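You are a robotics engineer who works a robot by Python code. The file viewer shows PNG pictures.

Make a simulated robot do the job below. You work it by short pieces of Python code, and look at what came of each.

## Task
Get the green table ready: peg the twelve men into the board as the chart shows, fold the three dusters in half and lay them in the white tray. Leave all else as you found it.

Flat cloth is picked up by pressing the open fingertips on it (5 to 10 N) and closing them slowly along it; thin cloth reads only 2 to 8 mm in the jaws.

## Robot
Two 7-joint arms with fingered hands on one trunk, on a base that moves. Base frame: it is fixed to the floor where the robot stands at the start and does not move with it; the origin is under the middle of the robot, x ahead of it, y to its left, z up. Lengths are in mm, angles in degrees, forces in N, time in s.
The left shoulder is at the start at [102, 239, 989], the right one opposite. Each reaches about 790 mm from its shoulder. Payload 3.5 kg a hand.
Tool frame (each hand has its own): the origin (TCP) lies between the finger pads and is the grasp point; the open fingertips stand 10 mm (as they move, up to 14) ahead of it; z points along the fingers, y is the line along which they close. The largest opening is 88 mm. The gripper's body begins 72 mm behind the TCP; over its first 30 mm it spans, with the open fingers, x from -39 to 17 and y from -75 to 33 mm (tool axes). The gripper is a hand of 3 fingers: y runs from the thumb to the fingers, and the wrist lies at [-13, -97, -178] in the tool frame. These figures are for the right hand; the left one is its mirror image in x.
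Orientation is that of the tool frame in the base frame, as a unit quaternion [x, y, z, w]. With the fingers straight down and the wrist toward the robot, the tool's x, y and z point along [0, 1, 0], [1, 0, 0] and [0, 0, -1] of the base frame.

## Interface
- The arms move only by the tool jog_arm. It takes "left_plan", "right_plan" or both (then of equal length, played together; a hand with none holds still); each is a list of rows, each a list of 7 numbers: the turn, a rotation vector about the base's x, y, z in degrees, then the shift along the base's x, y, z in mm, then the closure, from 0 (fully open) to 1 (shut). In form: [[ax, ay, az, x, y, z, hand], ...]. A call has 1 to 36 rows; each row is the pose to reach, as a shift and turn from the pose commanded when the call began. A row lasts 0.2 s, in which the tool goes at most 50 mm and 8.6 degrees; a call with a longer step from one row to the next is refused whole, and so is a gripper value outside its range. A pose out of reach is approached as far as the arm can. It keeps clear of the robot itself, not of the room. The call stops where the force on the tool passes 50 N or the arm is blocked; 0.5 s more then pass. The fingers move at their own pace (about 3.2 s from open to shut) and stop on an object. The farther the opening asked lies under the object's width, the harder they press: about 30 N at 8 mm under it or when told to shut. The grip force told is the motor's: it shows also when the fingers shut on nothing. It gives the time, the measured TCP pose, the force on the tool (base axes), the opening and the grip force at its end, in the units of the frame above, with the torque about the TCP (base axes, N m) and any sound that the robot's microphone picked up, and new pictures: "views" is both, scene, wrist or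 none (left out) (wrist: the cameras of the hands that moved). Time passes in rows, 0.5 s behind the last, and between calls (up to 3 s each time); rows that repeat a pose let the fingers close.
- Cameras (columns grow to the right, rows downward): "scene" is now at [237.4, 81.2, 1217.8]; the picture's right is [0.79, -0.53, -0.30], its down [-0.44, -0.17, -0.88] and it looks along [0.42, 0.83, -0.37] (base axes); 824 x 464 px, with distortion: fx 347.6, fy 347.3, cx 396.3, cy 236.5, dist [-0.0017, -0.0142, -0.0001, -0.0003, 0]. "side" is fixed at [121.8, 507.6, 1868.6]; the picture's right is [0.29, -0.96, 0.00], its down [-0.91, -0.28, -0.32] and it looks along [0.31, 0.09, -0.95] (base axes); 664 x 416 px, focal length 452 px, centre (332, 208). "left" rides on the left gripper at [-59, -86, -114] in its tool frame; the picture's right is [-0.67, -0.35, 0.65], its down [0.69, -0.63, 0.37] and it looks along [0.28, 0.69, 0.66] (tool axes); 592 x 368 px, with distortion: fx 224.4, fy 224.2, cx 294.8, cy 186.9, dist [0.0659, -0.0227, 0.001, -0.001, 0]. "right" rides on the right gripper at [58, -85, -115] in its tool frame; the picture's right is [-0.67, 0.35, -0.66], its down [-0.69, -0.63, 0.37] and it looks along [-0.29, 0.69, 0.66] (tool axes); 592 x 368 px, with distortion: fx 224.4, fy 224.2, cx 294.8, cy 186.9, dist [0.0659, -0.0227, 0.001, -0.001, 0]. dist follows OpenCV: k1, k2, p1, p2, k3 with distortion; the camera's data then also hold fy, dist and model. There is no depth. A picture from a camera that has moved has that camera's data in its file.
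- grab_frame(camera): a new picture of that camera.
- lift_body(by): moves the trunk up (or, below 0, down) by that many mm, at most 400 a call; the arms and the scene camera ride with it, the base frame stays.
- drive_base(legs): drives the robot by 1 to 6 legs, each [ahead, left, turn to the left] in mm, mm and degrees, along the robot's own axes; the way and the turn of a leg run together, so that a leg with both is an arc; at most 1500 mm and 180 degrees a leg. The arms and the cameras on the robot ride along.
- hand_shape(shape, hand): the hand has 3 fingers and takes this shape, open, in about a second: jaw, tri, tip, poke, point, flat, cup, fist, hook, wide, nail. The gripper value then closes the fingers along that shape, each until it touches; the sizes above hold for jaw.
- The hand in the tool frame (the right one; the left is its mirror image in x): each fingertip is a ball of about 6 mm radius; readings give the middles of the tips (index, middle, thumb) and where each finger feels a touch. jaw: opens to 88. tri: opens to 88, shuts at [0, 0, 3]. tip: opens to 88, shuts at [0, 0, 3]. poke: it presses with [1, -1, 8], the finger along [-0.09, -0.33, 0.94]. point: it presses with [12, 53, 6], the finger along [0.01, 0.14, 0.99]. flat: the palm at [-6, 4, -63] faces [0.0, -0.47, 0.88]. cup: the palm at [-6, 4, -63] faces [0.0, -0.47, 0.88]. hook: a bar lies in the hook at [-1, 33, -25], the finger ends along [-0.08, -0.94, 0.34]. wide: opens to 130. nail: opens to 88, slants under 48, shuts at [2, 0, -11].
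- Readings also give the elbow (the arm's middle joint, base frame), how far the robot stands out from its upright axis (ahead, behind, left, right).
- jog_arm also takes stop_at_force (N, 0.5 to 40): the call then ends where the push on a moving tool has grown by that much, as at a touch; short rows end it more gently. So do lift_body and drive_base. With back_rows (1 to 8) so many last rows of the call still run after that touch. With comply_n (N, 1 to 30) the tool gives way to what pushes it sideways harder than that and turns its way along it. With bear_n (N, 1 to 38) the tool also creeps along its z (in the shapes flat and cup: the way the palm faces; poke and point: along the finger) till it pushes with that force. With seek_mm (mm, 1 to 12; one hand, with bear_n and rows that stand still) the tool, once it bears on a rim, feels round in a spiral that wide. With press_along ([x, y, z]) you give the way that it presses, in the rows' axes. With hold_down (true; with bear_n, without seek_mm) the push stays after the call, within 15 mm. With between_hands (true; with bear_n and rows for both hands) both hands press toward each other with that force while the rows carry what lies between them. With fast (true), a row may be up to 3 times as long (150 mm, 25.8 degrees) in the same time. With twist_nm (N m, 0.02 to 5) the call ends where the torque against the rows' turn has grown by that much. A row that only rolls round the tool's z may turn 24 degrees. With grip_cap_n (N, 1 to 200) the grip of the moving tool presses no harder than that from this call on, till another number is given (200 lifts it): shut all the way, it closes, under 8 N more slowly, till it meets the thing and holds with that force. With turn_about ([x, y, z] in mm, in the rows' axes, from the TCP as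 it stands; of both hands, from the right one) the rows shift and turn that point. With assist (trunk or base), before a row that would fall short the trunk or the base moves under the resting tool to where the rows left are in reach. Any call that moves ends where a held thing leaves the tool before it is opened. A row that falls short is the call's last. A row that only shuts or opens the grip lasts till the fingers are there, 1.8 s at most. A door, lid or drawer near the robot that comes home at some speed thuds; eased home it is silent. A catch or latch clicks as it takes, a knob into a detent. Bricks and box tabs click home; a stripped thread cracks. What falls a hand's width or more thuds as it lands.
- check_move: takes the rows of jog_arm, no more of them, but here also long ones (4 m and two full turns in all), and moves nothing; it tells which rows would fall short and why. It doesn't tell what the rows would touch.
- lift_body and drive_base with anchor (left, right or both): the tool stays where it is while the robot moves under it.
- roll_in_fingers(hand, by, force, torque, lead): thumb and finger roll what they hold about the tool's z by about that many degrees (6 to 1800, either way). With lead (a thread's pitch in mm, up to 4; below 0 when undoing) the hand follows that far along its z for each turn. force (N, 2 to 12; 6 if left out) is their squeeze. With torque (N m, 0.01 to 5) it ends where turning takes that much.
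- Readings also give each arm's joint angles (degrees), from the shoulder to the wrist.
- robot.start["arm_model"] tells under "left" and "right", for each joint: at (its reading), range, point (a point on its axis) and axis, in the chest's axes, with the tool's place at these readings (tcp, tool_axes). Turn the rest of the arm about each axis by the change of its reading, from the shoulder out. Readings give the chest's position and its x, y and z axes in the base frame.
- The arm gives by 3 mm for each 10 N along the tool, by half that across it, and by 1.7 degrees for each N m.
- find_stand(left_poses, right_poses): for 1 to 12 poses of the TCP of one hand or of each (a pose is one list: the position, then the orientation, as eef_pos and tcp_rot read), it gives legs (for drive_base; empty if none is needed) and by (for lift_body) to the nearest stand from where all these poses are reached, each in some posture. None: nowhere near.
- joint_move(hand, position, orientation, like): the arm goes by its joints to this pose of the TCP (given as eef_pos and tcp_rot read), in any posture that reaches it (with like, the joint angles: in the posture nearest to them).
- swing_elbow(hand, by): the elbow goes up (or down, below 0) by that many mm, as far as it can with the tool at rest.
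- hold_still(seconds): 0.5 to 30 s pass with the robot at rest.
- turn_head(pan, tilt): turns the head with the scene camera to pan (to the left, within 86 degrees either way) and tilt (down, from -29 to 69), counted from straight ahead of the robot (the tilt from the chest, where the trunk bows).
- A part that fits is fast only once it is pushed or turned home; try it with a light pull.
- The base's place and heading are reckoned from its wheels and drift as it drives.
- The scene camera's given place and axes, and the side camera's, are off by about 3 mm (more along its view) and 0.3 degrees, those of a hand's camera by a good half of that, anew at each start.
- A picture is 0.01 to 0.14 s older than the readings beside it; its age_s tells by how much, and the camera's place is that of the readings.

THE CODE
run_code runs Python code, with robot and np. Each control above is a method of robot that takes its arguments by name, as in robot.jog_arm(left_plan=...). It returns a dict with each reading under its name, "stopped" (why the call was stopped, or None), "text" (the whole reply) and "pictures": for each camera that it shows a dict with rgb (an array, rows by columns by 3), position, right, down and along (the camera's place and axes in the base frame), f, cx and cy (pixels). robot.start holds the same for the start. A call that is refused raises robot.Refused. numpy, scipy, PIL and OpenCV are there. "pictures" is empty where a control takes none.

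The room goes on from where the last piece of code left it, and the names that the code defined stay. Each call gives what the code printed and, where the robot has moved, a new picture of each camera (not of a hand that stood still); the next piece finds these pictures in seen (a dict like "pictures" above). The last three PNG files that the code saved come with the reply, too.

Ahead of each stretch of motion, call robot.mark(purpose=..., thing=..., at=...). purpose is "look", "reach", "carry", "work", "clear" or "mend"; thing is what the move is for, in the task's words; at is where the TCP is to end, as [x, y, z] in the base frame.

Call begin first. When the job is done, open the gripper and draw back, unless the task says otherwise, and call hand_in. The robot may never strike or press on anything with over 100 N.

Request:
begin()

```text
The code runs in /workdir/runs/start0.
time: 0.0
left_eef_pos: [343.5, 442.9, 959.8]
left_tcp_rot: [0.708, 0.706, 0.0, 0.0]
left_contact_force: [0.0, 0.0, 0.0]
left_moment: [0.0, 0.0, 0.0]
left_grip_width: 87.7
left_grasp_force: 0.0
left_shape: jaw
left_fingertips: [[-5.8, 49.2, 1.4], [9.1, 50.7, 2.9], [0.3, -50.2, 0.7]]
left_joint angles: [-43.4, 73.0, 95.1, 130.5, 130.7, -97.1, 49.2]
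left_elbow: [-1.0, 523.0, 1005.0]
right_eef_pos: [482.4, 76.0, 995.2]
right_tcp_rot: [0.708, 0.706, 0.001, -0.001]
right_contact_force: [0.0, 0.0, 0.0]
right_moment: [0.0, 0.0, 0.0]
right_grip_width: 87.7
right_grasp_force: 0.1
right_shape: jaw
right_fingertips: [[4.8, 49.8, 1.8], [-8.1, 50.2, 3.5], [-0.2, -50.6, 1.2]]
right_joint angles: [150.0, 36.6, -88.6, 101.6, -117.7, 99.1, -113.5]
right_elbow: [363.0, -224.0, 1207.0]
trunk travel left (down, up): [-86.0, 368.0]
robot x, y, heading: [1.9, 2.9, 0.2]
stands out: [540.0, 250.0, 590.0, 300.0]
chest position: [78.4, 1.8, 992.2]
chest axes: [[0.9363, -0.0006, -0.3511], [0.0, 1.0, -0.0018], [0.3511, 0.0017, 0.9363]]
head pan, tilt: [57.9, 11.3]
at 0 s; pictures: scene, right, left, side
```

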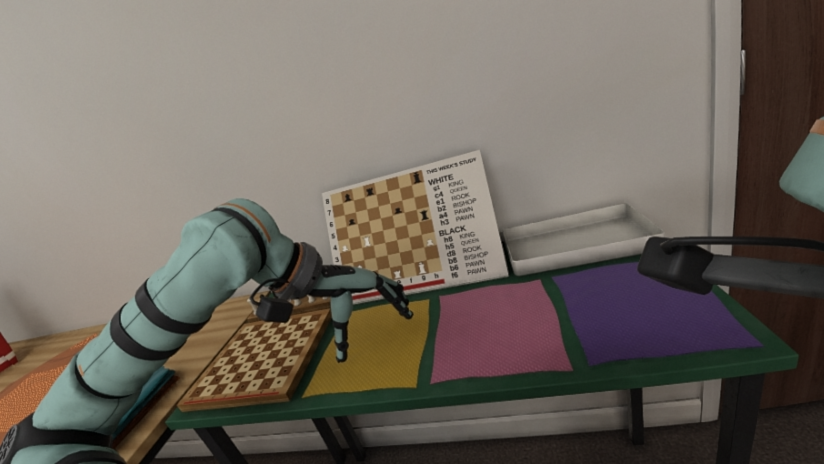

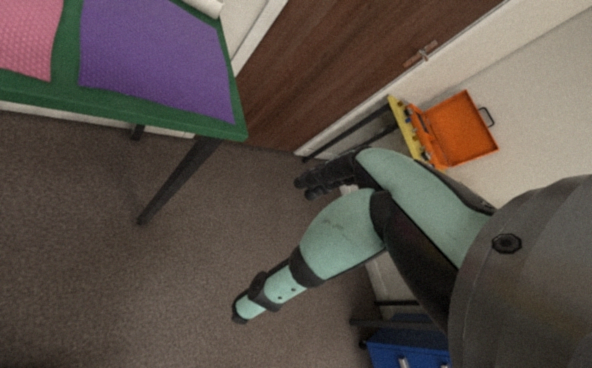

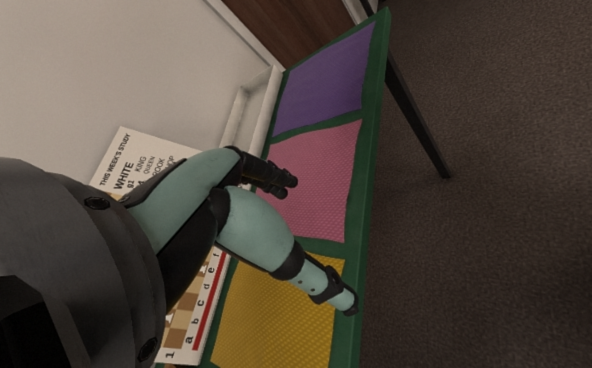

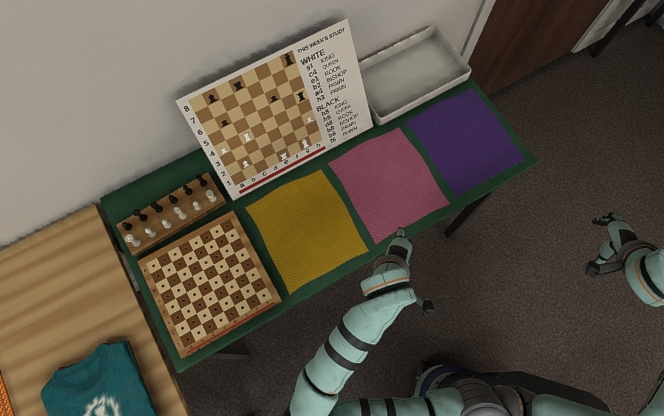

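```python
import numpy as np, cv2, json
from PIL import Image
np.set_printoptions(precision=3, suppress=True, linewidth=150)
S=robot.start
print(S.keys())
for k,v in S['pictures'].items():
    print(k,{a:(b if a!='rgb' else b.shape) for a,b in v.items()})
print(json.dumps(S['arm_model'])[:3000])
def save(img,name,box=None,s=3):
    im=Image.fromarray(img)
    if box: im=im.crop(box)
    im=im.resize((int(im.width*s),int(im.height*s)),Image.LANCZOS); im.save(name)
save(S['pictures']['side']['rgb'],'a.png',(90,150,310,380),5)
save(S['pictures']['side']['rgb'],'b.png',(160,10,400,210),5)
save(S['pictures']['scene']['rgb'],'c.png',(300,140,530,320),5)
```

```text
dict_keys(['stopped', 'text', 'time', 'left_eef_pos', 'left_tcp_rot', 'left_contact_force', 'left_moment', 'left_grip_width', 'left_grasp_force', 'left_shape', 'left_fingertips', 'left_joint angles', 'left_elbow', 'right_eef_pos', 'right_tcp_rot', 'right_contact_force', 'right_moment', 'right_grip_width', 'right_grasp_force', 'right_shape', 'right_fingertips', 'right_joint angles', 'right_elbow', 'trunk travel left (down, up)', 'robot x, y, heading', 'stands out', 'chest position', 'chest axes', 'head pan, tilt', 'pictures', 'arm_model'])
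scene {'position': array([ 237.4,   81.2, 1217.8]), 'right': array([ 0.793, -0.533, -0.296]), 'down': array([-0.442, -0.167, -0.881]), 'along': array([ 0.42 ,  0.83 , -0.368]), 'f': 347.6, 'cx': 396.3, 'cy': 236.5, 'fy': 347.3, 'dist': array([-0.002, -0.014, -0.   , -0.   ,  0.   ]), 'model': 'radial', 'age_s': 0.024, 'rgb': (464, 824, 3)}
right {'position': array([ 397.9,  134.5, 1110.8]), 'right': array([ 0.347, -0.671,  0.655]), 'down': array([-0.631, -0.684, -0.366]), 'along': array([ 0.694, -0.286, -0.661]), 'f': 224.4, 'cx': 294.8, 'cy': 186.9, 'fy': 224.2, 'dist': array([ 0.066, -0.023,  0.001, -0.001,  0.   ]), 'model': 'radial', 'age_s': 0.02, 'rgb': (368, 592, 3)}
left {'position': array([ 258.2,  383.4, 1073. ]), 'right': array([-0.351, -0.67 , -0.654]), 'down': array([-0.628,  0.687, -0.366]), 'along': array([ 0.694,  0.283, -0.662]), 'f': 224.4, 'cx': 294.8, 'cy': 186.9, 'fy': 224.2, 'dist': array([ 0.066, -0.023,  0.001, -0.001,  0.   ]), 'model': 'radial', 'age_s': 0.044, 'rgb': (368, 592, 3)}
side {'position': array([ 121.8,  507.6, 1868.6]), 'right': array([ 0.292, -0.956,  0.   ]), 'down': array([-0.906, -0.277, -0.321]), 'along': array([ 0.307,  0.094, -0.947]), 'f': 452.1, 'cx': 332.0, 'cy': 208.0, 'age_s': 0.079, 'rgb': (416, 664, 3)}
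{"left": {"at": [-43.42, 73.04, 95.12, 130.51, 130.69, -97.09, 49.15], "range": [[-66.0, 170.0], [-23.0, 147.0], [-147.0, 147.0], [2.0, 144.0], [-164.0, 164.0], [-164.0, 164.0], [-172.0, 172.0]], "point": [[36.3, 171.2, 0.6], [22.5, 237.0, 5.9], [-12.3, 319.3, -7.2], [-79.3, 521.1, -14.6], [-20.8, 516.8, 61.3], [101.7, 451.7, 197.5], [148.2, 451.7, 168.1]], "axis": [[0.0016, -0.9548, -0.2972], [0.7284, 0.2047, -0.6539], [0.3859, -0.9111, 0.1446], [0.776, 0.2359, -0.5849], [-0.6299, 0.335, -0.7007], [-0.7733, -0.5646, -0.2885], [-0.8453, -0.0012, 0.5344]], "slides": [false, false, false, false, false, false, false], "tcp": [255.1, 439.3, 65.3], "tool_axes": [[0.0009, 1.0, 0.0037], [0.9355, -0.0022, 0.3535], [0.3535, 0.0031, -0.9354]]}, "right": {"at": [149.99, 36.63, -88.59, 101.58, -117.65, 99.09, -113.46], "range": [[-66.0, 170.0], [-23.0, 147.0], [-147.0, 147.0], [2.0, 144.0], [-164.0, 164.0], [-164.0, 164.0], [-172.0, 172.0]], "point": [[36.5, -174.8, 0.0], [46.4, -231.3, 35.4], [88.7, -238.3, 114.9], [191.7, -226.2, 300.7], [210.1, -132.5, 310.5], [219.3, 58.9, 278.2], [265.8, 59.1, 248.8]], "axis": [[-0.0004, -0.9559, 0.2939], [0.8676, -0.1464, -0.4752], [0.4687, -0.0779, 0.8799], [-0.8715, 0.122, 0.475], [0.0473, 0.985, -0.1662], [-0.0006, 0.3498, -0.9368], [0.846, 0.0031, -0.5333]], "slides": [false, false, false, false, false, false, false], "tcp": [373.0, 72.4, 146.3], "tool_axes": [[-0.0003, 1.0, 0.0053], [0.935, -0.0016, 0.3547], [0.3547, 0.0051, -0.935]]}}
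at 0 s; pictures: a.png, b.png, c.png
```

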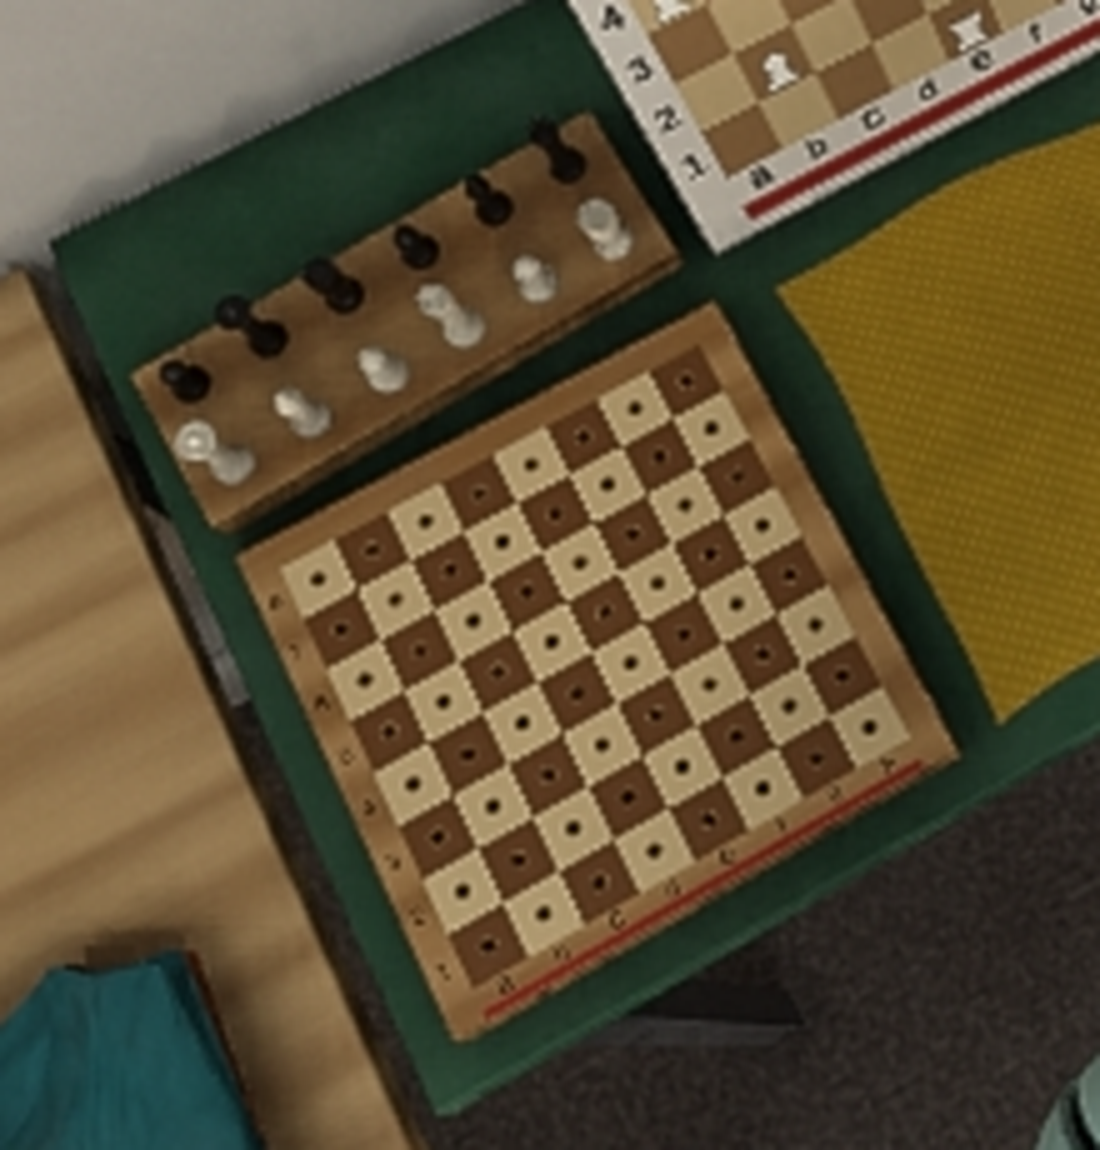

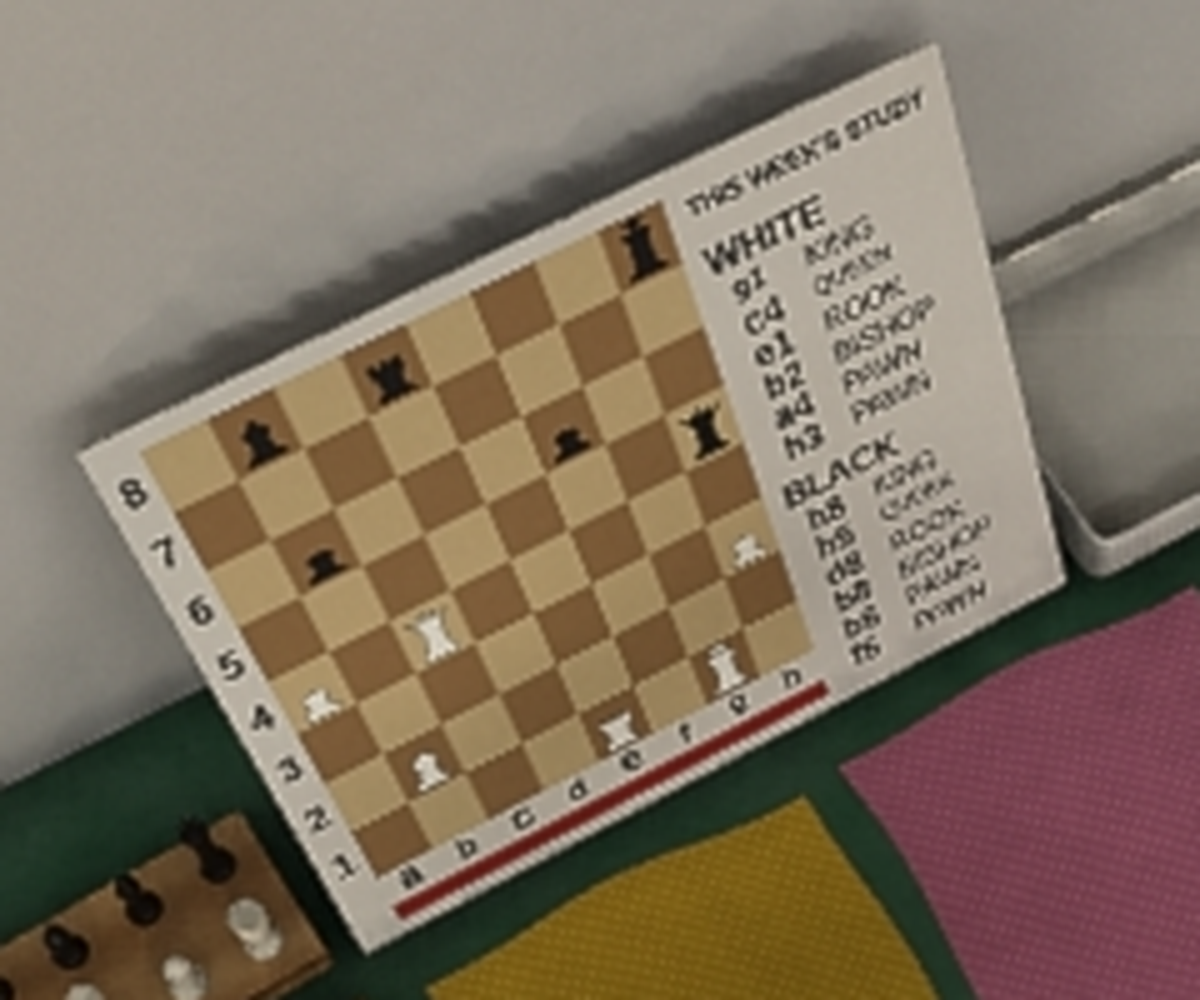

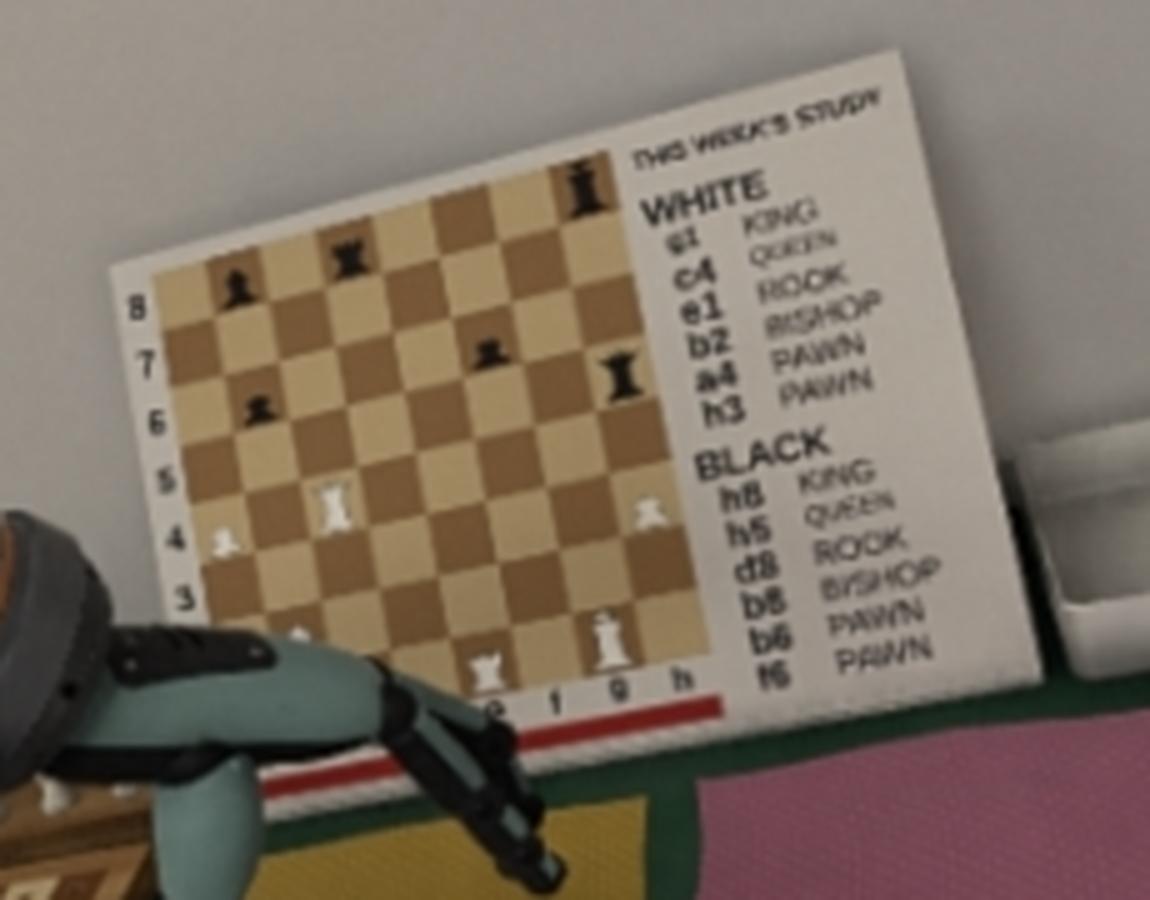

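```python
from scipy.spatial.transform import Rotation as Rot
from scipy.optimize import least_squares
def K(c): return np.array([[c['f'],0,c['cx']],[0,c.get('fy',c['f']),c['cy']],[0,0,1.]])
def Rc(c):
    M=np.array([c['right'],c['down'],c['along']],float)
    u,s,vt=np.linalg.svd(M); return u@vt
def D(c): return np.array(c.get('dist',np.zeros(5)),float)
def proj(c,P):
    P=np.atleast_2d(np.array(P,float)); X=(P-c['position'])@Rc(c).T
    uv,_=cv2.projectPoints(X,np.zeros(3),np.zeros(3),K(c),D(c)); return uv.reshape(-1,2)
def ray(c,uv):
    uv=np.atleast_2d(np.array(uv,float))
    n=cv2.undistortPointsIter(uv.reshape(-1,1,2),K(c),D(c),None,None,(3,50,1e-9)).reshape(-1,2)
    d=np.c_[n,np.ones(len(n))]@Rc(c); return d/np.linalg.norm(d,axis=1)[:,None]
def onz(c,uv,z):
    d=ray(c,uv); p=np.array(c['position']); return p+d*((z-p[2])/d[:,2])[:,None]
def tri(obs):
    A=np.zeros((3,3));b=np.zeros(3)
    for c,uv in obs:
        d=ray(c,uv)[0];M=np.eye(3)-np.outer(d,d);A+=M;b+=M@c['position']
    P=np.linalg.solve(A,b)
    return P,[ (proj(c,P)[0]-uv).round(1) for c,uv in obs]
def avg(cam,n=6):
    fs=[robot.grab_frame(camera=cam)['pictures'][cam] for i in range(n)]
    c=dict(fs[-1]); c['rgb']=np.clip(np.mean([f['rgb'].astype(float) for f in fs],0)+.5,0,255).astype(np.uint8); return c
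from PIL import ImageDraw
def zoom(c,name,box=None,s=3,pts=None,grid=20,gam=1.0):
    img=c['rgb'] if isinstance(c,dict) else c
    if gam!=1: img=(255*(img/255.)**gam).astype(np.uint8)
    im=Image.fromarray(img)
    if box is None: box=(0,0,im.width,im.height)
    box=tuple(int(b) for b in box)
    im=im.crop(box); im=im.resize((int(im.width*s),int(im.height*s)),Image.BICUBIC)
    d=ImageDraw.Draw(im)
    if grid:
        for x in range((box[0]//grid+1)*grid,box[2],grid):
            X=(x-box[0]+.5)*s; d.line([X,0,X,8],fill=(0,255,255)); d.text((X+2,8),str(x),fill=(0,255,255))
        for y in range((box[1]//grid+1)*grid,box[3],grid):
            Y=(y-box[1]+.5)*s; d.line([0,Y,8,Y],fill=(0,255,255)); d.text((10,Y-5),str(y),fill=(0,255,255))
    if pts is not None:
        for p in pts:
            X=(p[0]-box[0]+.5)*s;Y=(p[1]-box[1]+.5)*s
            d.line([X-4,Y,X+4,Y],fill=(255,0,0));d.line([X,Y-4,X,Y+4],fill=(255,0,0))
    if name: im.save(name)
    return im
sd0=avg('side',8); sc0=avg('scene',8); lf0=avg('left',4); rt0=avg('right',4)
zoom(sd0,'a.png',(80,0,560,400),2.5)
zoom(sc0,'b.png',(150,180,824,440),2.2)
for nm,a,b in [('table near right',(538.5,159.5),(797.5,355)),('table near left',(178,372),(166,423)),('yellow near left',(290,294),(302,398)),('yellow near right',(368.5,251.5),(416.5,387)),('pink nl',(376,245),(431,384)),('pink nr',(449.5,203),(572.5,371)),('purple nl',(457,196),(590,366)),('purple nr',(526,158),(763,346)),('pink fr',(400,127.5),(540,280))]:
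    print(nm,*tri([(sd0,a),(sc0,b)]))
```

```text
table near right [763.806 134.895 772.823] [array([-1.5,  0.8]), array([ 3.5, -1.5])]
table near left [ -3.389 836.936 770.97 ] [array([-0. ,  0.1]), array([ 0.1, -0.1])]
yellow near left [237.46  648.337 776.422] [array([-0.1,  0.4]), array([ 0.4, -0.4])]
yellow near right [393.671 496.341 778.949] [array([ 0.1, -0.2]), array([-0.3,  0.3])]
pink nl [414.694 483.016 777.87 ] [array([ 0., -0.]), array([-0.,  0.])]
pink nr [573.676 333.33  777.287] [array([-0.7,  0.8]), array([ 1.4, -1.1])]
purple nl [597.067 319.504 777.713] [array([-0.9,  1. ]), array([ 1.9, -1.4])]
purple nr [755.625 168.636 777.464] [array([-1.5,  0.9]), array([ 3.3, -1.5])]
pink fr [744.227 508.112 781.531] [array([-0.8,  0.9]), array([ 1.2, -1. ])]
at 0 s; pictures: a.png, b.png
```

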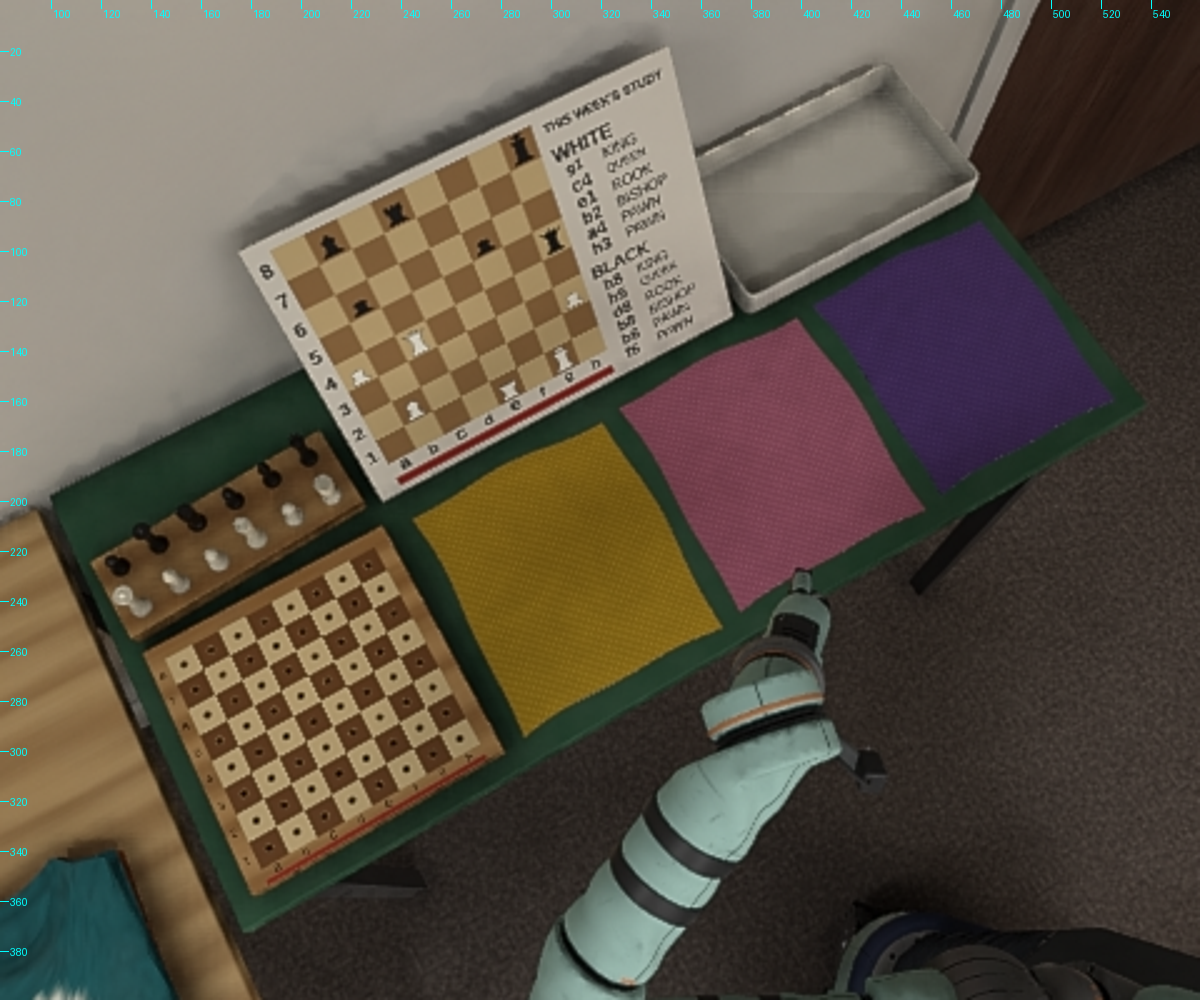

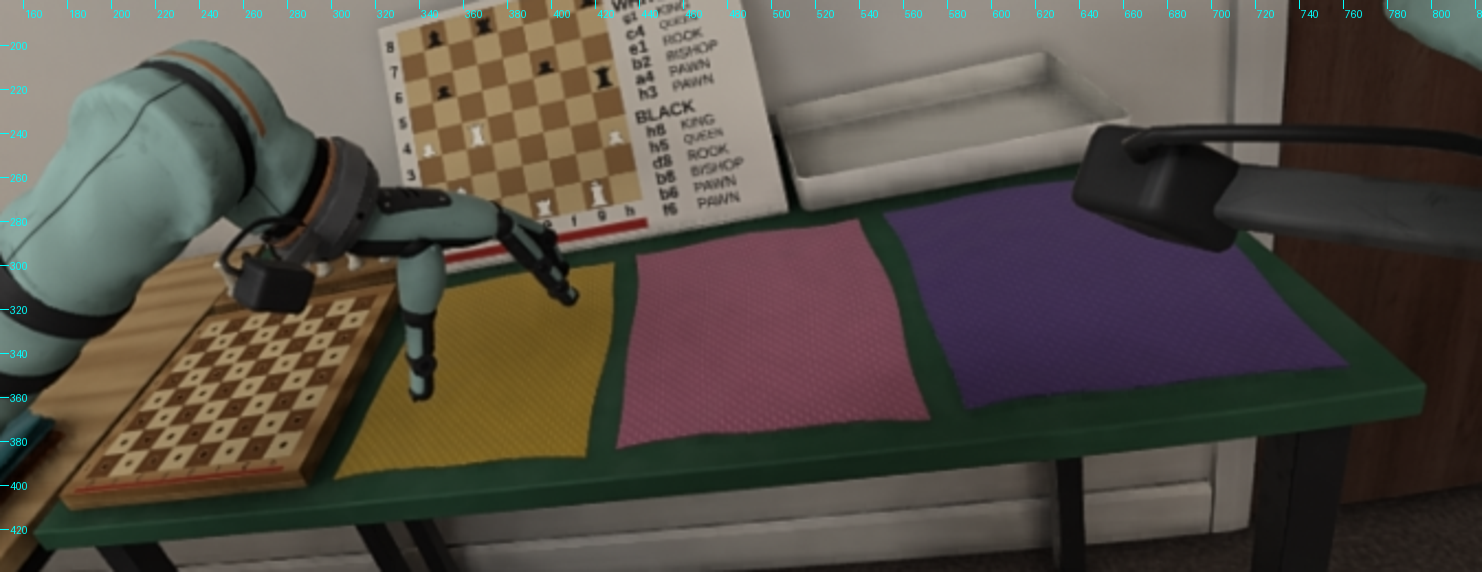

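```python
def gray(c): return cv2.cvtColor(c['rgb'],cv2.COLOR_RGB2GRAY).astype(np.float32)
# rough holes in side picture
def z2p(p): return (90+p[0]/5-.5+.1,150+p[1]/5-.5+.1)
src=np.float32([[0,0],[7,0],[7,7],[0,7]]); dst=np.float32([z2p(p) for p in [(487,945),(869,727),(686,380),(318,579)]])
H=cv2.getPerspectiveTransform(src,dst)
ij=np.float32([[i+.5,j+.5] for i in range(7) for j in range(7)])
uv=cv2.perspectiveTransform(ij[None],H)[0]
uvs=cv2.cornerSubPix(gray(sd0),uv.reshape(-1,1,2).copy(),(3,3),(-1,-1),(3,50,1e-3)).reshape(-1,2)
print(np.abs(uvs-uv).max())
def bpts(p,ij):
    x,y,z,th,s=p; a=np.array([np.cos(th),np.sin(th),0]); b=np.array([-np.sin(th),np.cos(th),0])
    ij=np.atleast_2d(ij)
    return np.array([x,y,z])+s*(ij[:,:1]-3.5)*a+s*(ij[:,1:]-3.5)*b
for z in (780,790,800):
    r=least_squares(lambda q:(proj(sd0,bpts([q[0],q[1],z,q[2],q[3]],ij))-uvs).ravel(),[200,850,-.7,30]); print(z,r.x,np.degrees(r.x[2]),r.fun.std())
    if z==790: b0=[r.x[0],r.x[1],790,r.x[2],r.x[3]]
zoom(sc0,'a.png',(165,280,350,425),7,proj(sc0,bpts(b0,ij)))
zoom(sd0,'b.png',(105,160,240,265),10,gam=.7)
```

```text
0.27442932
780 [211.664 848.445  -0.746  28.463] -42.74607131140016 0.05183612222741596
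790 [210.839 845.314  -0.746  28.202] -42.74607131361091 0.051836122225181684
800 [210.013 842.183  -0.746  27.94 ] -42.74607131495026 0.0518361222256704
at 0 s; pictures: a.png, b.png
```

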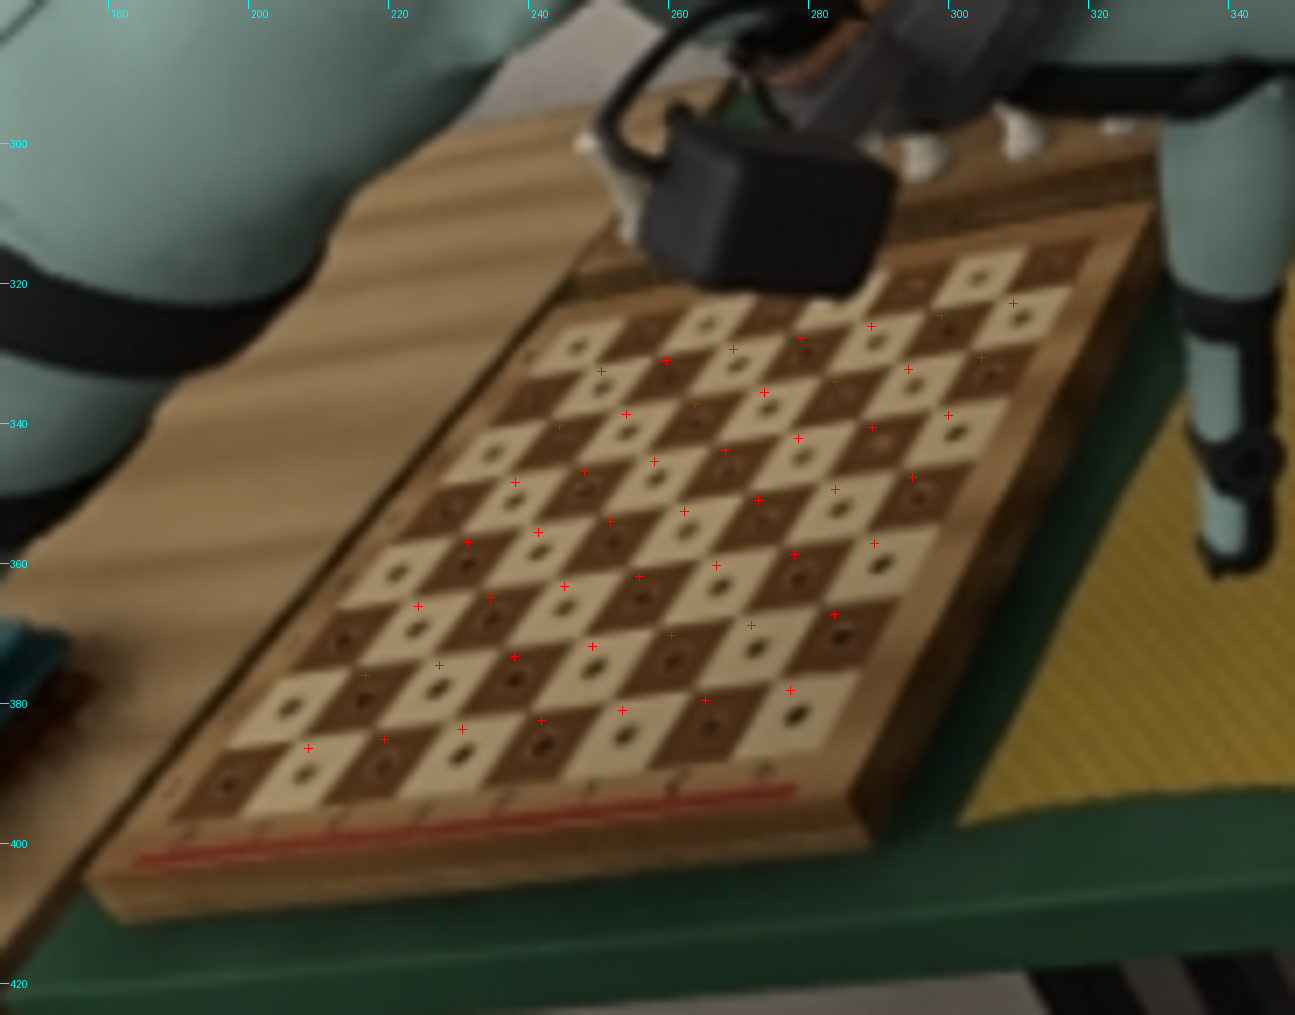

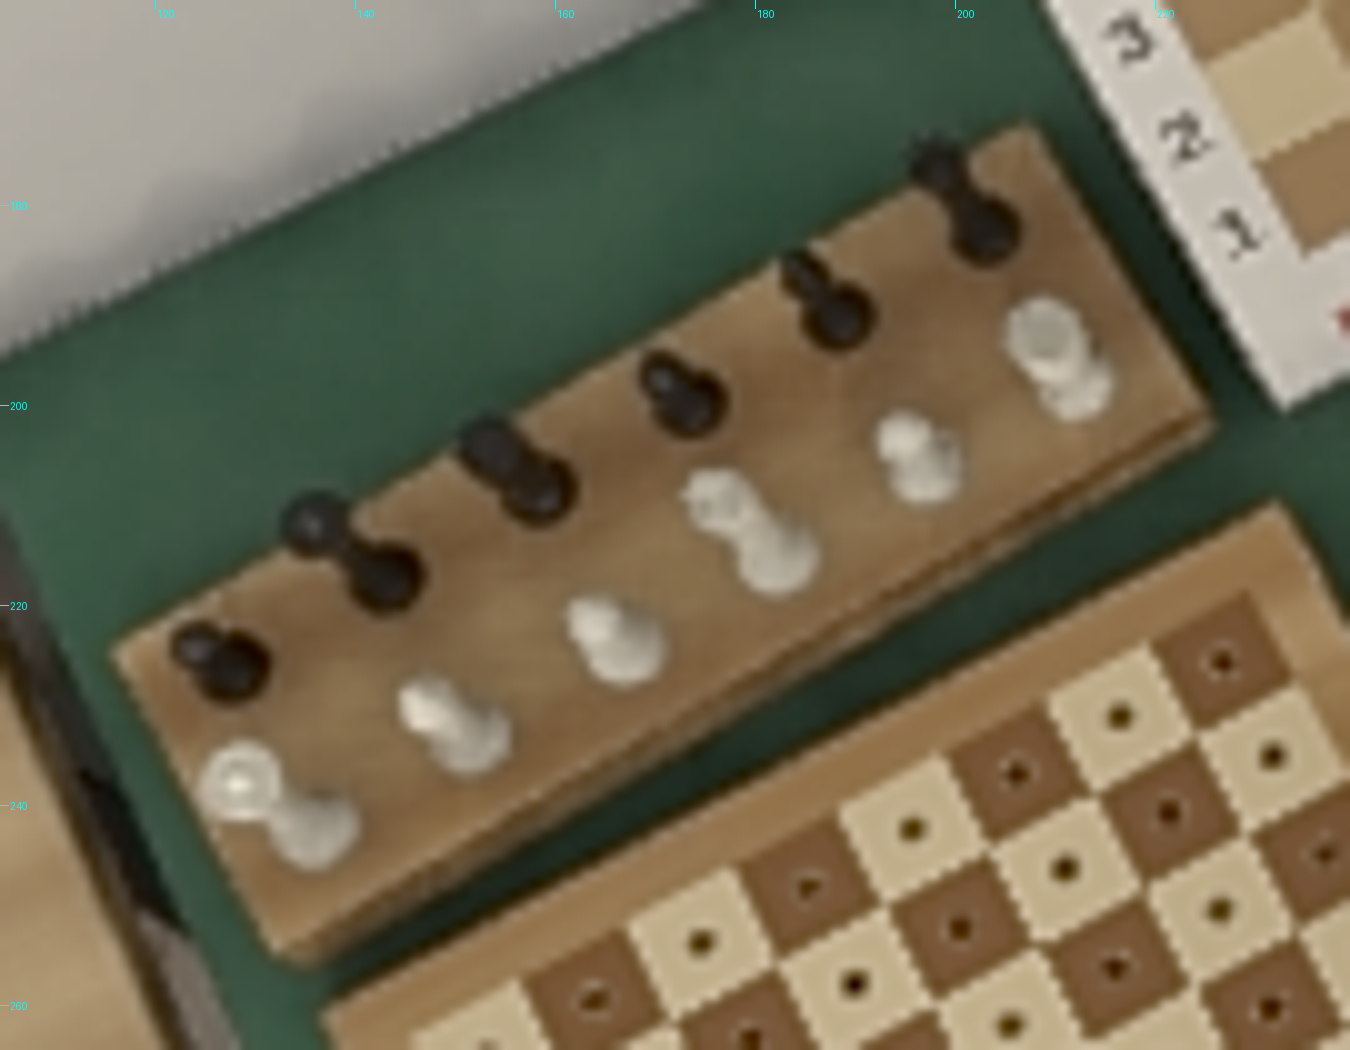

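```python
b1=[210.2,843,797,-.746,28.0]
uv2=proj(sc0,bpts(b1,ij)).astype(np.float32)
uv2s=cv2.cornerSubPix(gray(sc0),uv2.reshape(-1,1,2).copy(),(2,2),(-1,-1),(3,50,1e-3)).reshape(-1,2)
print(np.median(uv2s-uv2,0),np.abs(uv2s-uv2).max())
r=least_squares(lambda q:np.r_[(proj(sd0,bpts(q,ij))-uvs).ravel(),(proj(sc0,bpts(q,ij))-uv2s).ravel()],b1,loss='soft_l1',f_scale=.3); print(r.x,np.degrees(r.x[3]),r.fun.std()); B0=r.x
TH=B0[3]; U=np.array([np.cos(TH),np.sin(TH),0]); V=np.array([-np.sin(TH),np.cos(TH),0]); Z=np.array([0,0,1.]); O=np.array([B0[0],B0[1],0])
def T(P): P=np.atleast_2d(P)-O; return np.c_[P@U,P@V,P[:,2]]
def W(u,v,z): return O+u*U+v*V+z*Z
ZT=777
def sp(x,y): return (80+x/2.5-.5,y/2.5-.5)
for nm,p,z in [('tbl nl',(245,931),ZT),('tbl nr',(1145,403),ZT),('tbl fl',(51,495),ZT),('board nl',(253,894),797),('board fr',(382,526),797),('rack fl',(91,563),797),('rack fr',(320,432),797),('rack nr',(365,503),797),('rack nl',(133,638),797),
 ('chart bl',(383,501),ZT),('chart br',(733,316),ZT),('Y nl',(524,737),ZT),('Y nr',(722,627),ZT),('Y fr',(603,424),ZT),('Y fl',(414,519),ZT),
 ('P nl',(739,611),ZT),('P nr',(924,509),ZT),('P fr',(798,319),ZT),('P fl',(620,408),ZT),('V nl',(942,492),ZT),('V nr',(1114,400),ZT),('V fr',(980,222),ZT),('V fl',(813,304),ZT)]:
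    print(nm,T(onz(sd0,sp(*p),z))[0].round(0))
def sq(x,y): return (150+x/2.2-.5,180+y/2.2-.5)
for nm,a,b in [('chart tl',sp(239,252),(322,193)),('chart tr',sp(668,47),(479.5,150)),('tray nl',sp(748,297),sq(800,180)),('tray fr',sp(884,65),sq(1045,52)),('tray nr',sp(977,173),sq(1130,118))]:
    P,e=tri([(sd0,a),(sc0,b)]); print(nm,T(P)[0].round(0),e)
print('robot',T([0,0,0]),'L',T(S['left_eef_pos']),'R',T(S['right_eef_pos']))
```

```text
[-0.29   0.705] 1.7104492
[209.54  843.302 795.784  -0.746  27.985] -42.756296039217986 0.2864750140386619
tbl nl [-151. -149.  777.]
tbl nr [ 886. -146.  777.]
tbl fl [-151.  339.  777.]
board nl [-126. -127.  797.]
board fr [129. 129. 797.]
rack fl [-137.  239.  797.]
rack fr [119. 253. 797.]
rack nr [125. 159. 797.]
rack nl [-130.  147.  797.]
chart bl [141. 161. 777.]
chart br [564. 161. 777.]
Y nl [ 151. -123.  777.]
Y nr [ 372. -127.  777.]
Y fr [379. 122. 777.]
Y fl [160. 127. 777.]
P nl [ 395. -122.  777.]
P nr [ 615. -126.  777.]
P fr [623. 123. 777.]
P fl [403. 129. 777.]
V nl [ 642. -120.  777.]
V nr [ 859. -127.  777.]
V fr [866. 122. 777.]
V fl [647. 130. 777.]
chart tl [ 139.  310. 1038.] [array([-0.3,  0.5]), array([ 0.4, -0.3])]
chart tr [ 559.  310. 1039.] [array([-0.8,  0.8]), array([ 0.8, -0.7])]
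tray nl [575. 156. 814.] [array([-0.3,  0.3]), array([ 0.4, -0.3])]
tray fr [867. 332. 815.] [array([-0.6,  0.5]), array([ 0.8, -0.5])]
tray nr [872. 161. 812.] [array([-1.4,  1. ]), array([ 2.1, -1.3])]
robot [[ 418.648 -761.446    0.   ]] L [[ 370.186 -203.051  959.8  ]] R [[ 721.254 -378.15   995.2  ]]
at 0 s; pictures: none, as the robot has not moved
```

```python
AM=S['arm_model']
def fk(hand,q,full=False):
    m=AM[hand]; R=np.eye(3); t=np.zeros(3); pts=[]
    for i in range(7):
        a=np.array(m['axis'][i]);a/=np.linalg.norm(a);p=np.array(m['point'][i])
        pts.append(R@p+t)
        Ri=Rot.from_rotvec(a*np.radians(q[i]-m['at'][i])).as_matrix()
        t=t+R@(p-Ri@p); R=R@Ri
    P=R@np.array(m['tcp'])+t; A=R@np.array(m['tool_axes']).T
    return (P,A,np.array(pts)) if full else (P,A)
def chest(r): return np.array(r['chest position']),np.array(r['chest axes']).T
cp,cR=chest(S)
for h in ('left','right'):
    P,A,pts=fk(h,S[h+'_joint angles'],True); print(cp+cR@P,S[h+'_eef_pos']); print(cp+pts@cR.T)
def ori(psi,tilt=0,roll=0):
    y=np.cos(np.radians(psi))*U+np.sin(np.radians(psi))*V; z=-Z; x=np.cross(y,z)
    return Rot.from_matrix(np.c_[x,y,z])*Rot.from_euler('xy',[tilt,roll],degrees=True)
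for psi in (45,60,90):
    ps=[list(W(u,v,z))+list(ori(psi).as_quat()) for u,v in [(-112,218),(100,230),(-98,-70),(70,-98),(98,98)] for z in (812,890)]
    r=robot.find_stand(left_poses=ps); print(psi,r['text'])
print(robot.find_stand.__doc__)
print([x for x in dir(robot) if not x.startswith('_')])
```

```text
[340.075 441.179 962.928] [343.5, 442.9, 959.8]
[[ 112.598  172.979  979.709]
 [ 101.541  238.798  989.392]
 [  64.317  321.078  989.15 ]
 [  -1.119  522.88  1005.271]
 [  80.296  518.757 1055.823]
 [ 242.838  453.97  1140.525]
 [ 276.056  453.886 1096.673]]
[478.953  74.287 997.981] [482.4, 76.0, 995.2]
[[ 112.575 -173.022  979.699]
 [ 134.271 -229.467 1009.473]
 [ 201.787 -236.309 1069.078]
 [ 363.445 -223.84  1206.864]
 [ 384.059 -130.12  1209.348]
 [ 381.221   61.195 1175.402]
 [ 414.473   61.305 1131.575]]
45 legs: [[150.0, 450.0, 0.0], [0.0, 0.0, -15.0]]
by: 0.0
60 legs: [[225.0, 375.0, 0.0]]
by: 0.0
90 legs: [[300.0, 375.0, 0.0]]
by: 0.0
None
['Refused', 'start']
at 0 s; pictures: scene, side
```

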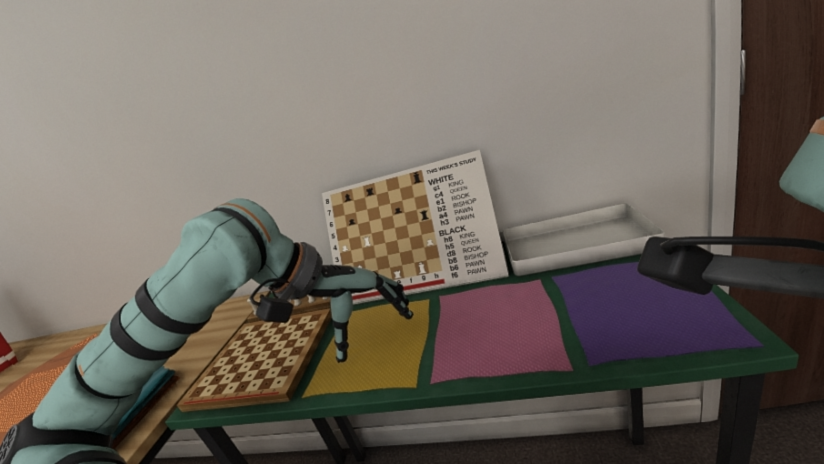

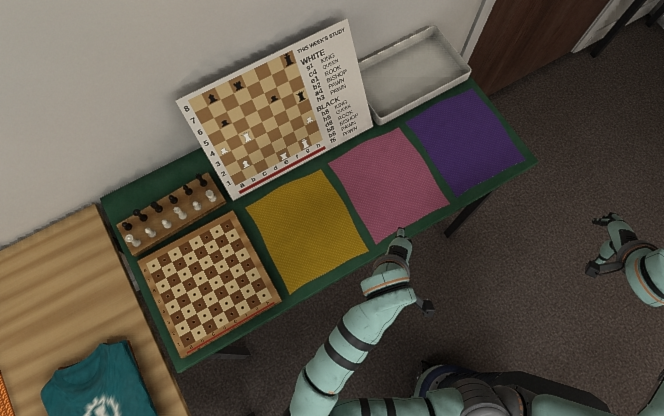

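```python
def ik(hand,P,Rm,cp,cR,q0,wq=0.02):
    lo,hi=np.array(AM[hand]['range']).T
    Pc=cR.T@(np.array(P)-cp); Ac=cR.T@Rm
    def f(q):
        p,A=fk(hand,q); return np.r_[p-Pc,Rot.from_matrix(A@Ac.T).as_rotvec()*200,wq*(q-q0)]
    r=least_squares(f,np.clip(q0,lo+3,hi-3),bounds=(lo+2,hi-2))
    return r.x,np.linalg.norm(r.fun[:6])
def chest_at(u,v,head,z=992,tilt=20.5,ahead=78):
    a=np.cos(np.radians(head))*U+np.sin(np.radians(head))*V; l=np.cross(Z,a)
    R=np.c_[a,l,Z]@Rot.from_euler('y',tilt,degrees=True).as_matrix()
    return W(u,v,z)+a*ahead,R
qL=np.array(S['left_joint angles'])
for st in [(230,-470,90,992,20.5),(230,-470,90,1142,15),(200,-450,90,1142,15)]:
  cp_,cR_=chest_at(*st); print(st)
  for psi in (45,70,90):
    for u,v in [(-112,218),(100,230),(-98,-70),(70,-98)]:
        q,e=ik('left',W(u,v,815),ori(psi).as_matrix(),cp_,cR_,qL)
        el=cp_+cR_@fk('left',q,True)[2][3]
        print(psi,(u,v),q.round(0),round(e,1),T(el)[0].round(0))
```

```text
(230, -470, 90, 992, 20.5)
45 (-112, 218) [  70.   39.   14.   64.   91. -120.   -3.] 0.0 [-138.  -93.  864.]
45 (100, 230) [-64. 145.  78.  90. 112. -28.   5.] 81.8 [-191. -143. 1069.]
45 (-98, -70) [-29.  87.  47. 132. 117. -61.   2.] 0.0 [-309. -384. 1002.]
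45 (70, -98) [-64. 123.  83. 142.  90. -48.  49.] 23.3 [-262. -234. 1080.]
70 (-112, 218) [-64. 145.  69.  66. 135. -42.  -1.] 0.0 [-194. -144. 1065.]
70 (100, 230) [-64. 145.  79.  95.  83. -35.  55.] 80.6 [-190. -143. 1069.]
70 (-98, -70) [-39.  89.  56. 141.  92. -58.  43.] 0.0 [-307. -391. 1022.]
70 (70, -98) [-64. 131.  88. 142.  89. -71.  92.] 41.9 [-237. -196. 1081.]
90 (-112, 218) [-64. 144.  72.  73. 106. -46.  44.] 0.0 [-196. -147. 1067.]
90 (100, 230) [-64. 145.  81.  98.  75. -46.  84.] 89.6 [-190. -143. 1070.]
90 (-98, -70) [-64.  97.  76. 142.  80. -60.  77.] 12.0 [-298. -364. 1072.]
90 (70, -98) [-62. 142.  90. 142.  97. -97. 129.] 43.3 [-198. -154. 1081.]
(230, -470, 90, 1142, 15)
45 (-112, 218) [-64. 145.  40.  83.   8.  16.  84.] 92.5 [-202. -155. 1227.]
45 (100, 230) [-64. 145.  56. 101.  70.  -6.  37.] 159.5 [-196. -153. 1233.]
45 (-98, -70) [ -2.  38.  18. 127.  95. -97.  -3.] 0.0 [-203. -402.  906.]
45 (70, -98) [   2.    6.   -2.  142.   70. -120.   13.] 2.5 [ -40. -393.  835.]
70 (-112, 218) [-64. 145.  41.  86. 102.  -3.  19.] 81.0 [-201. -155. 1228.]
70 (100, 230) [-64. 145.  56. 103.  43. -18.  89.] 158.6 [-196. -153. 1233.]
70 (-98, -70) [ -7.  38.  15. 134.  73. -88.  22.] 0.0 [-200. -426.  910.]
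70 (70, -98) [  -3.  -21.   -2.  142.   36. -114.    5.] 18.8 [  99. -413.  856.]
90 (-112, 218) [-64. 145.  43.  89.  52. -15.  92.] 79.5 [-201. -155. 1228.]
90 (100, 230) [-64. 145.  57. 105.  47. -28. 106.] 164.6 [-196. -152. 1233.]
90 (-98, -70) [ -7.  35.  10. 139.  57. -94.  47.] 0.0 [-187. -428.  899.]
90 (70, -98) [  -9.  -21.  -14.  142.    9. -102.   22.] 17.6 [ 105. -439.  865.]
(200, -450, 90, 1142, 15)
45 (-112, 218) [-64. 145.  42.  87.   5.  13.  89.] 81.8 [-231. -135. 1228.]
45 (100, 230) [-64. 145.  57. 104.  56.  -8.  53.] 161.7 [-226. -133. 1233.]
45 (-98, -70) [ -5.  37.  15. 133.  90. -95.   1.] 0.0 [-227. -398.  905.]
45 (70, -98) [  -1.  -19.   -1.  142.   59. -131.   -1.] 13.6 [  57. -388.  851.]
70 (-112, 218) [-64. 145.  43.  90.  62.  -5.  62.] 72.1 [-231. -135. 1228.]
70 (100, 230) [-64. 145.  58. 107.  42. -20.  93.] 162.4 [-226. -132. 1233.]
70 (-98, -70) [ -9.  35.  11. 140.  68. -90.  26.] 0.0 [-218. -419.  905.]
70 (70, -98) [-64. 145.  44. 142.  24. -47. 127.] 56.9 [-230. -134. 1229.]
90 (-112, 218) [-64. 145.  45.  93.  49. -19.  97.] 72.5 [-230. -134. 1229.]
90 (100, 230) [-64. 145.  59. 108.  47. -30. 109.] 169.5 [-225. -132. 1234.]
90 (-98, -70) [ -9.  47.   0. 142.  51. -87.  60.] 10.2 [-260. -403.  938.]
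90 (70, -98) [-16. -21. -26. 142.  -2. -96.  24.] 18.0 [  82. -450.  880.]
at 0 s; pictures: none, as the robot has not moved
```

```python
def ik(hand,P,Rm,cp,cR,q0,pref=None,w=0.02):
    lo,hi=np.array(AM[hand]['range']).T
    Pc=cR.T@(np.array(P)-cp); Ac=cR.T@Rm
    q=np.array(q0,float); p0,A0=fk(hand,q); rv=Rot.from_matrix(Ac@A0.T).as_rotvec()
    if pref is None: pref=np.array(q0,float)
    for s in (.25,.5,.75,1):
        Pt=p0+(Pc-p0)*s; At=Rot.from_rotvec(rv*s).as_matrix()@A0
        def f(q):
            p,A=fk(hand,q); return np.r_[p-Pt,Rot.from_matrix(A@At.T).as_rotvec()*200,w*(q-pref)]
        r=least_squares(f,np.clip(q,lo+3,hi-3),bounds=(lo+2,hi-2),x_scale=10,method='dogbox',max_nfev=40); q=r.x
    return q,np.linalg.norm(r.fun[:6])
pref=np.array([10,65,40,100,100,-80,20.])
for st in [(260,-500,90,992,20.5),(260,-480,90,1092,15)]:
  cp_,cR_=chest_at(*st); print(st)
  for psi in (60,90):
    for u,v in [(-112,218),(100,230),(-98,-14),(-70,-70),(70,-98)]:
        q,e=ik('left',W(u,v,815),ori(psi).as_matrix(),cp_,cR_,pref)
        el=cp_+cR_@fk('left',q,True)[2][3]
        print(psi,(u,v),q.round(0),round(e,1),T(el)[0].round(0))
```

```text
(260, -500, 90, 992, 20.5)
60 (-112, 218) [  72.   46.    3.   57.   86. -102.    0.] 0.0 [-129. -124.  889.]
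60 (100, 230) [  77.   28.   -8.   69.   72. -102.   24.] 0.0 [-35. -94. 866.]
60 (-98, -14) [ 15.  75.  19. 120. 107. -86.  25.] 0.0 [-268. -341.  903.]
60 (-70, -70) [  2.  74.  30. 134. 106. -84.  32.] 0.0 [-272. -382.  907.]
60 (70, -98) [-64. 120.  82. 142.  82. -55.  68.] 14.7 [-238. -277. 1080.]
90 (-112, 218) [  67.   45.   -1.   72.   68. -101.   36.] 0.0 [-133. -137.  867.]
90 (100, 230) [  76.   23.   -9.   75.   53. -110.   58.] 0.0 [-12. -97. 852.]
90 (-98, -14) [ 15.  79.  15. 130.  90. -92.  68.] 0.0 [-272. -337.  920.]
90 (-70, -70) [ -5.  87.  29. 142.  87. -83.  78.] 0.1 [-281. -374.  973.]
90 (70, -98) [-64. 132.  87. 142.  88. -86. 117.] 27.6 [-205. -223. 1080.]
(260, -480, 90, 1092, 15)
60 (-112, 218) [ 55.  41.   3.  61.  81. -90.  -8.] 0.0 [-132. -138.  935.]
60 (100, 230) [ 60.  24. -10.  72.  63. -89.  17.] 0.0 [ -40. -111.  911.]
60 (-98, -14) [  5.  57.  14. 121.  92. -84.  15.] 0.0 [-233. -359.  920.]
60 (-70, -70) [ -6.  55.  17. 134.  88. -83.  21.] 0.0 [-231. -407.  921.]
60 (70, -98) [-64. 135.  48. 142.  31. -44. 104.] 11.7 [-203. -201. 1182.]
90 (-112, 218) [ 50.  39.  -1.  74.  60. -88.  31.] 0.0 [-132. -155.  914.]
90 (100, 230) [ 59.  19. -12.  77.  42. -97.  53.] 0.0 [ -17. -117.  897.]
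90 (-98, -14) [  6.  50.  11. 130.  70. -96.  55.] 0.0 [-214. -360.  893.]
90 (-70, -70) [ -8.  72.   5. 142.  61. -79.  73.] 0.7 [-267. -387.  994.]
90 (70, -98) [-64. 145.  53. 142.  52. -71. 137.] 26.9 [-167. -163. 1182.]
at 0 s; pictures: none, as the robot has not moved
```

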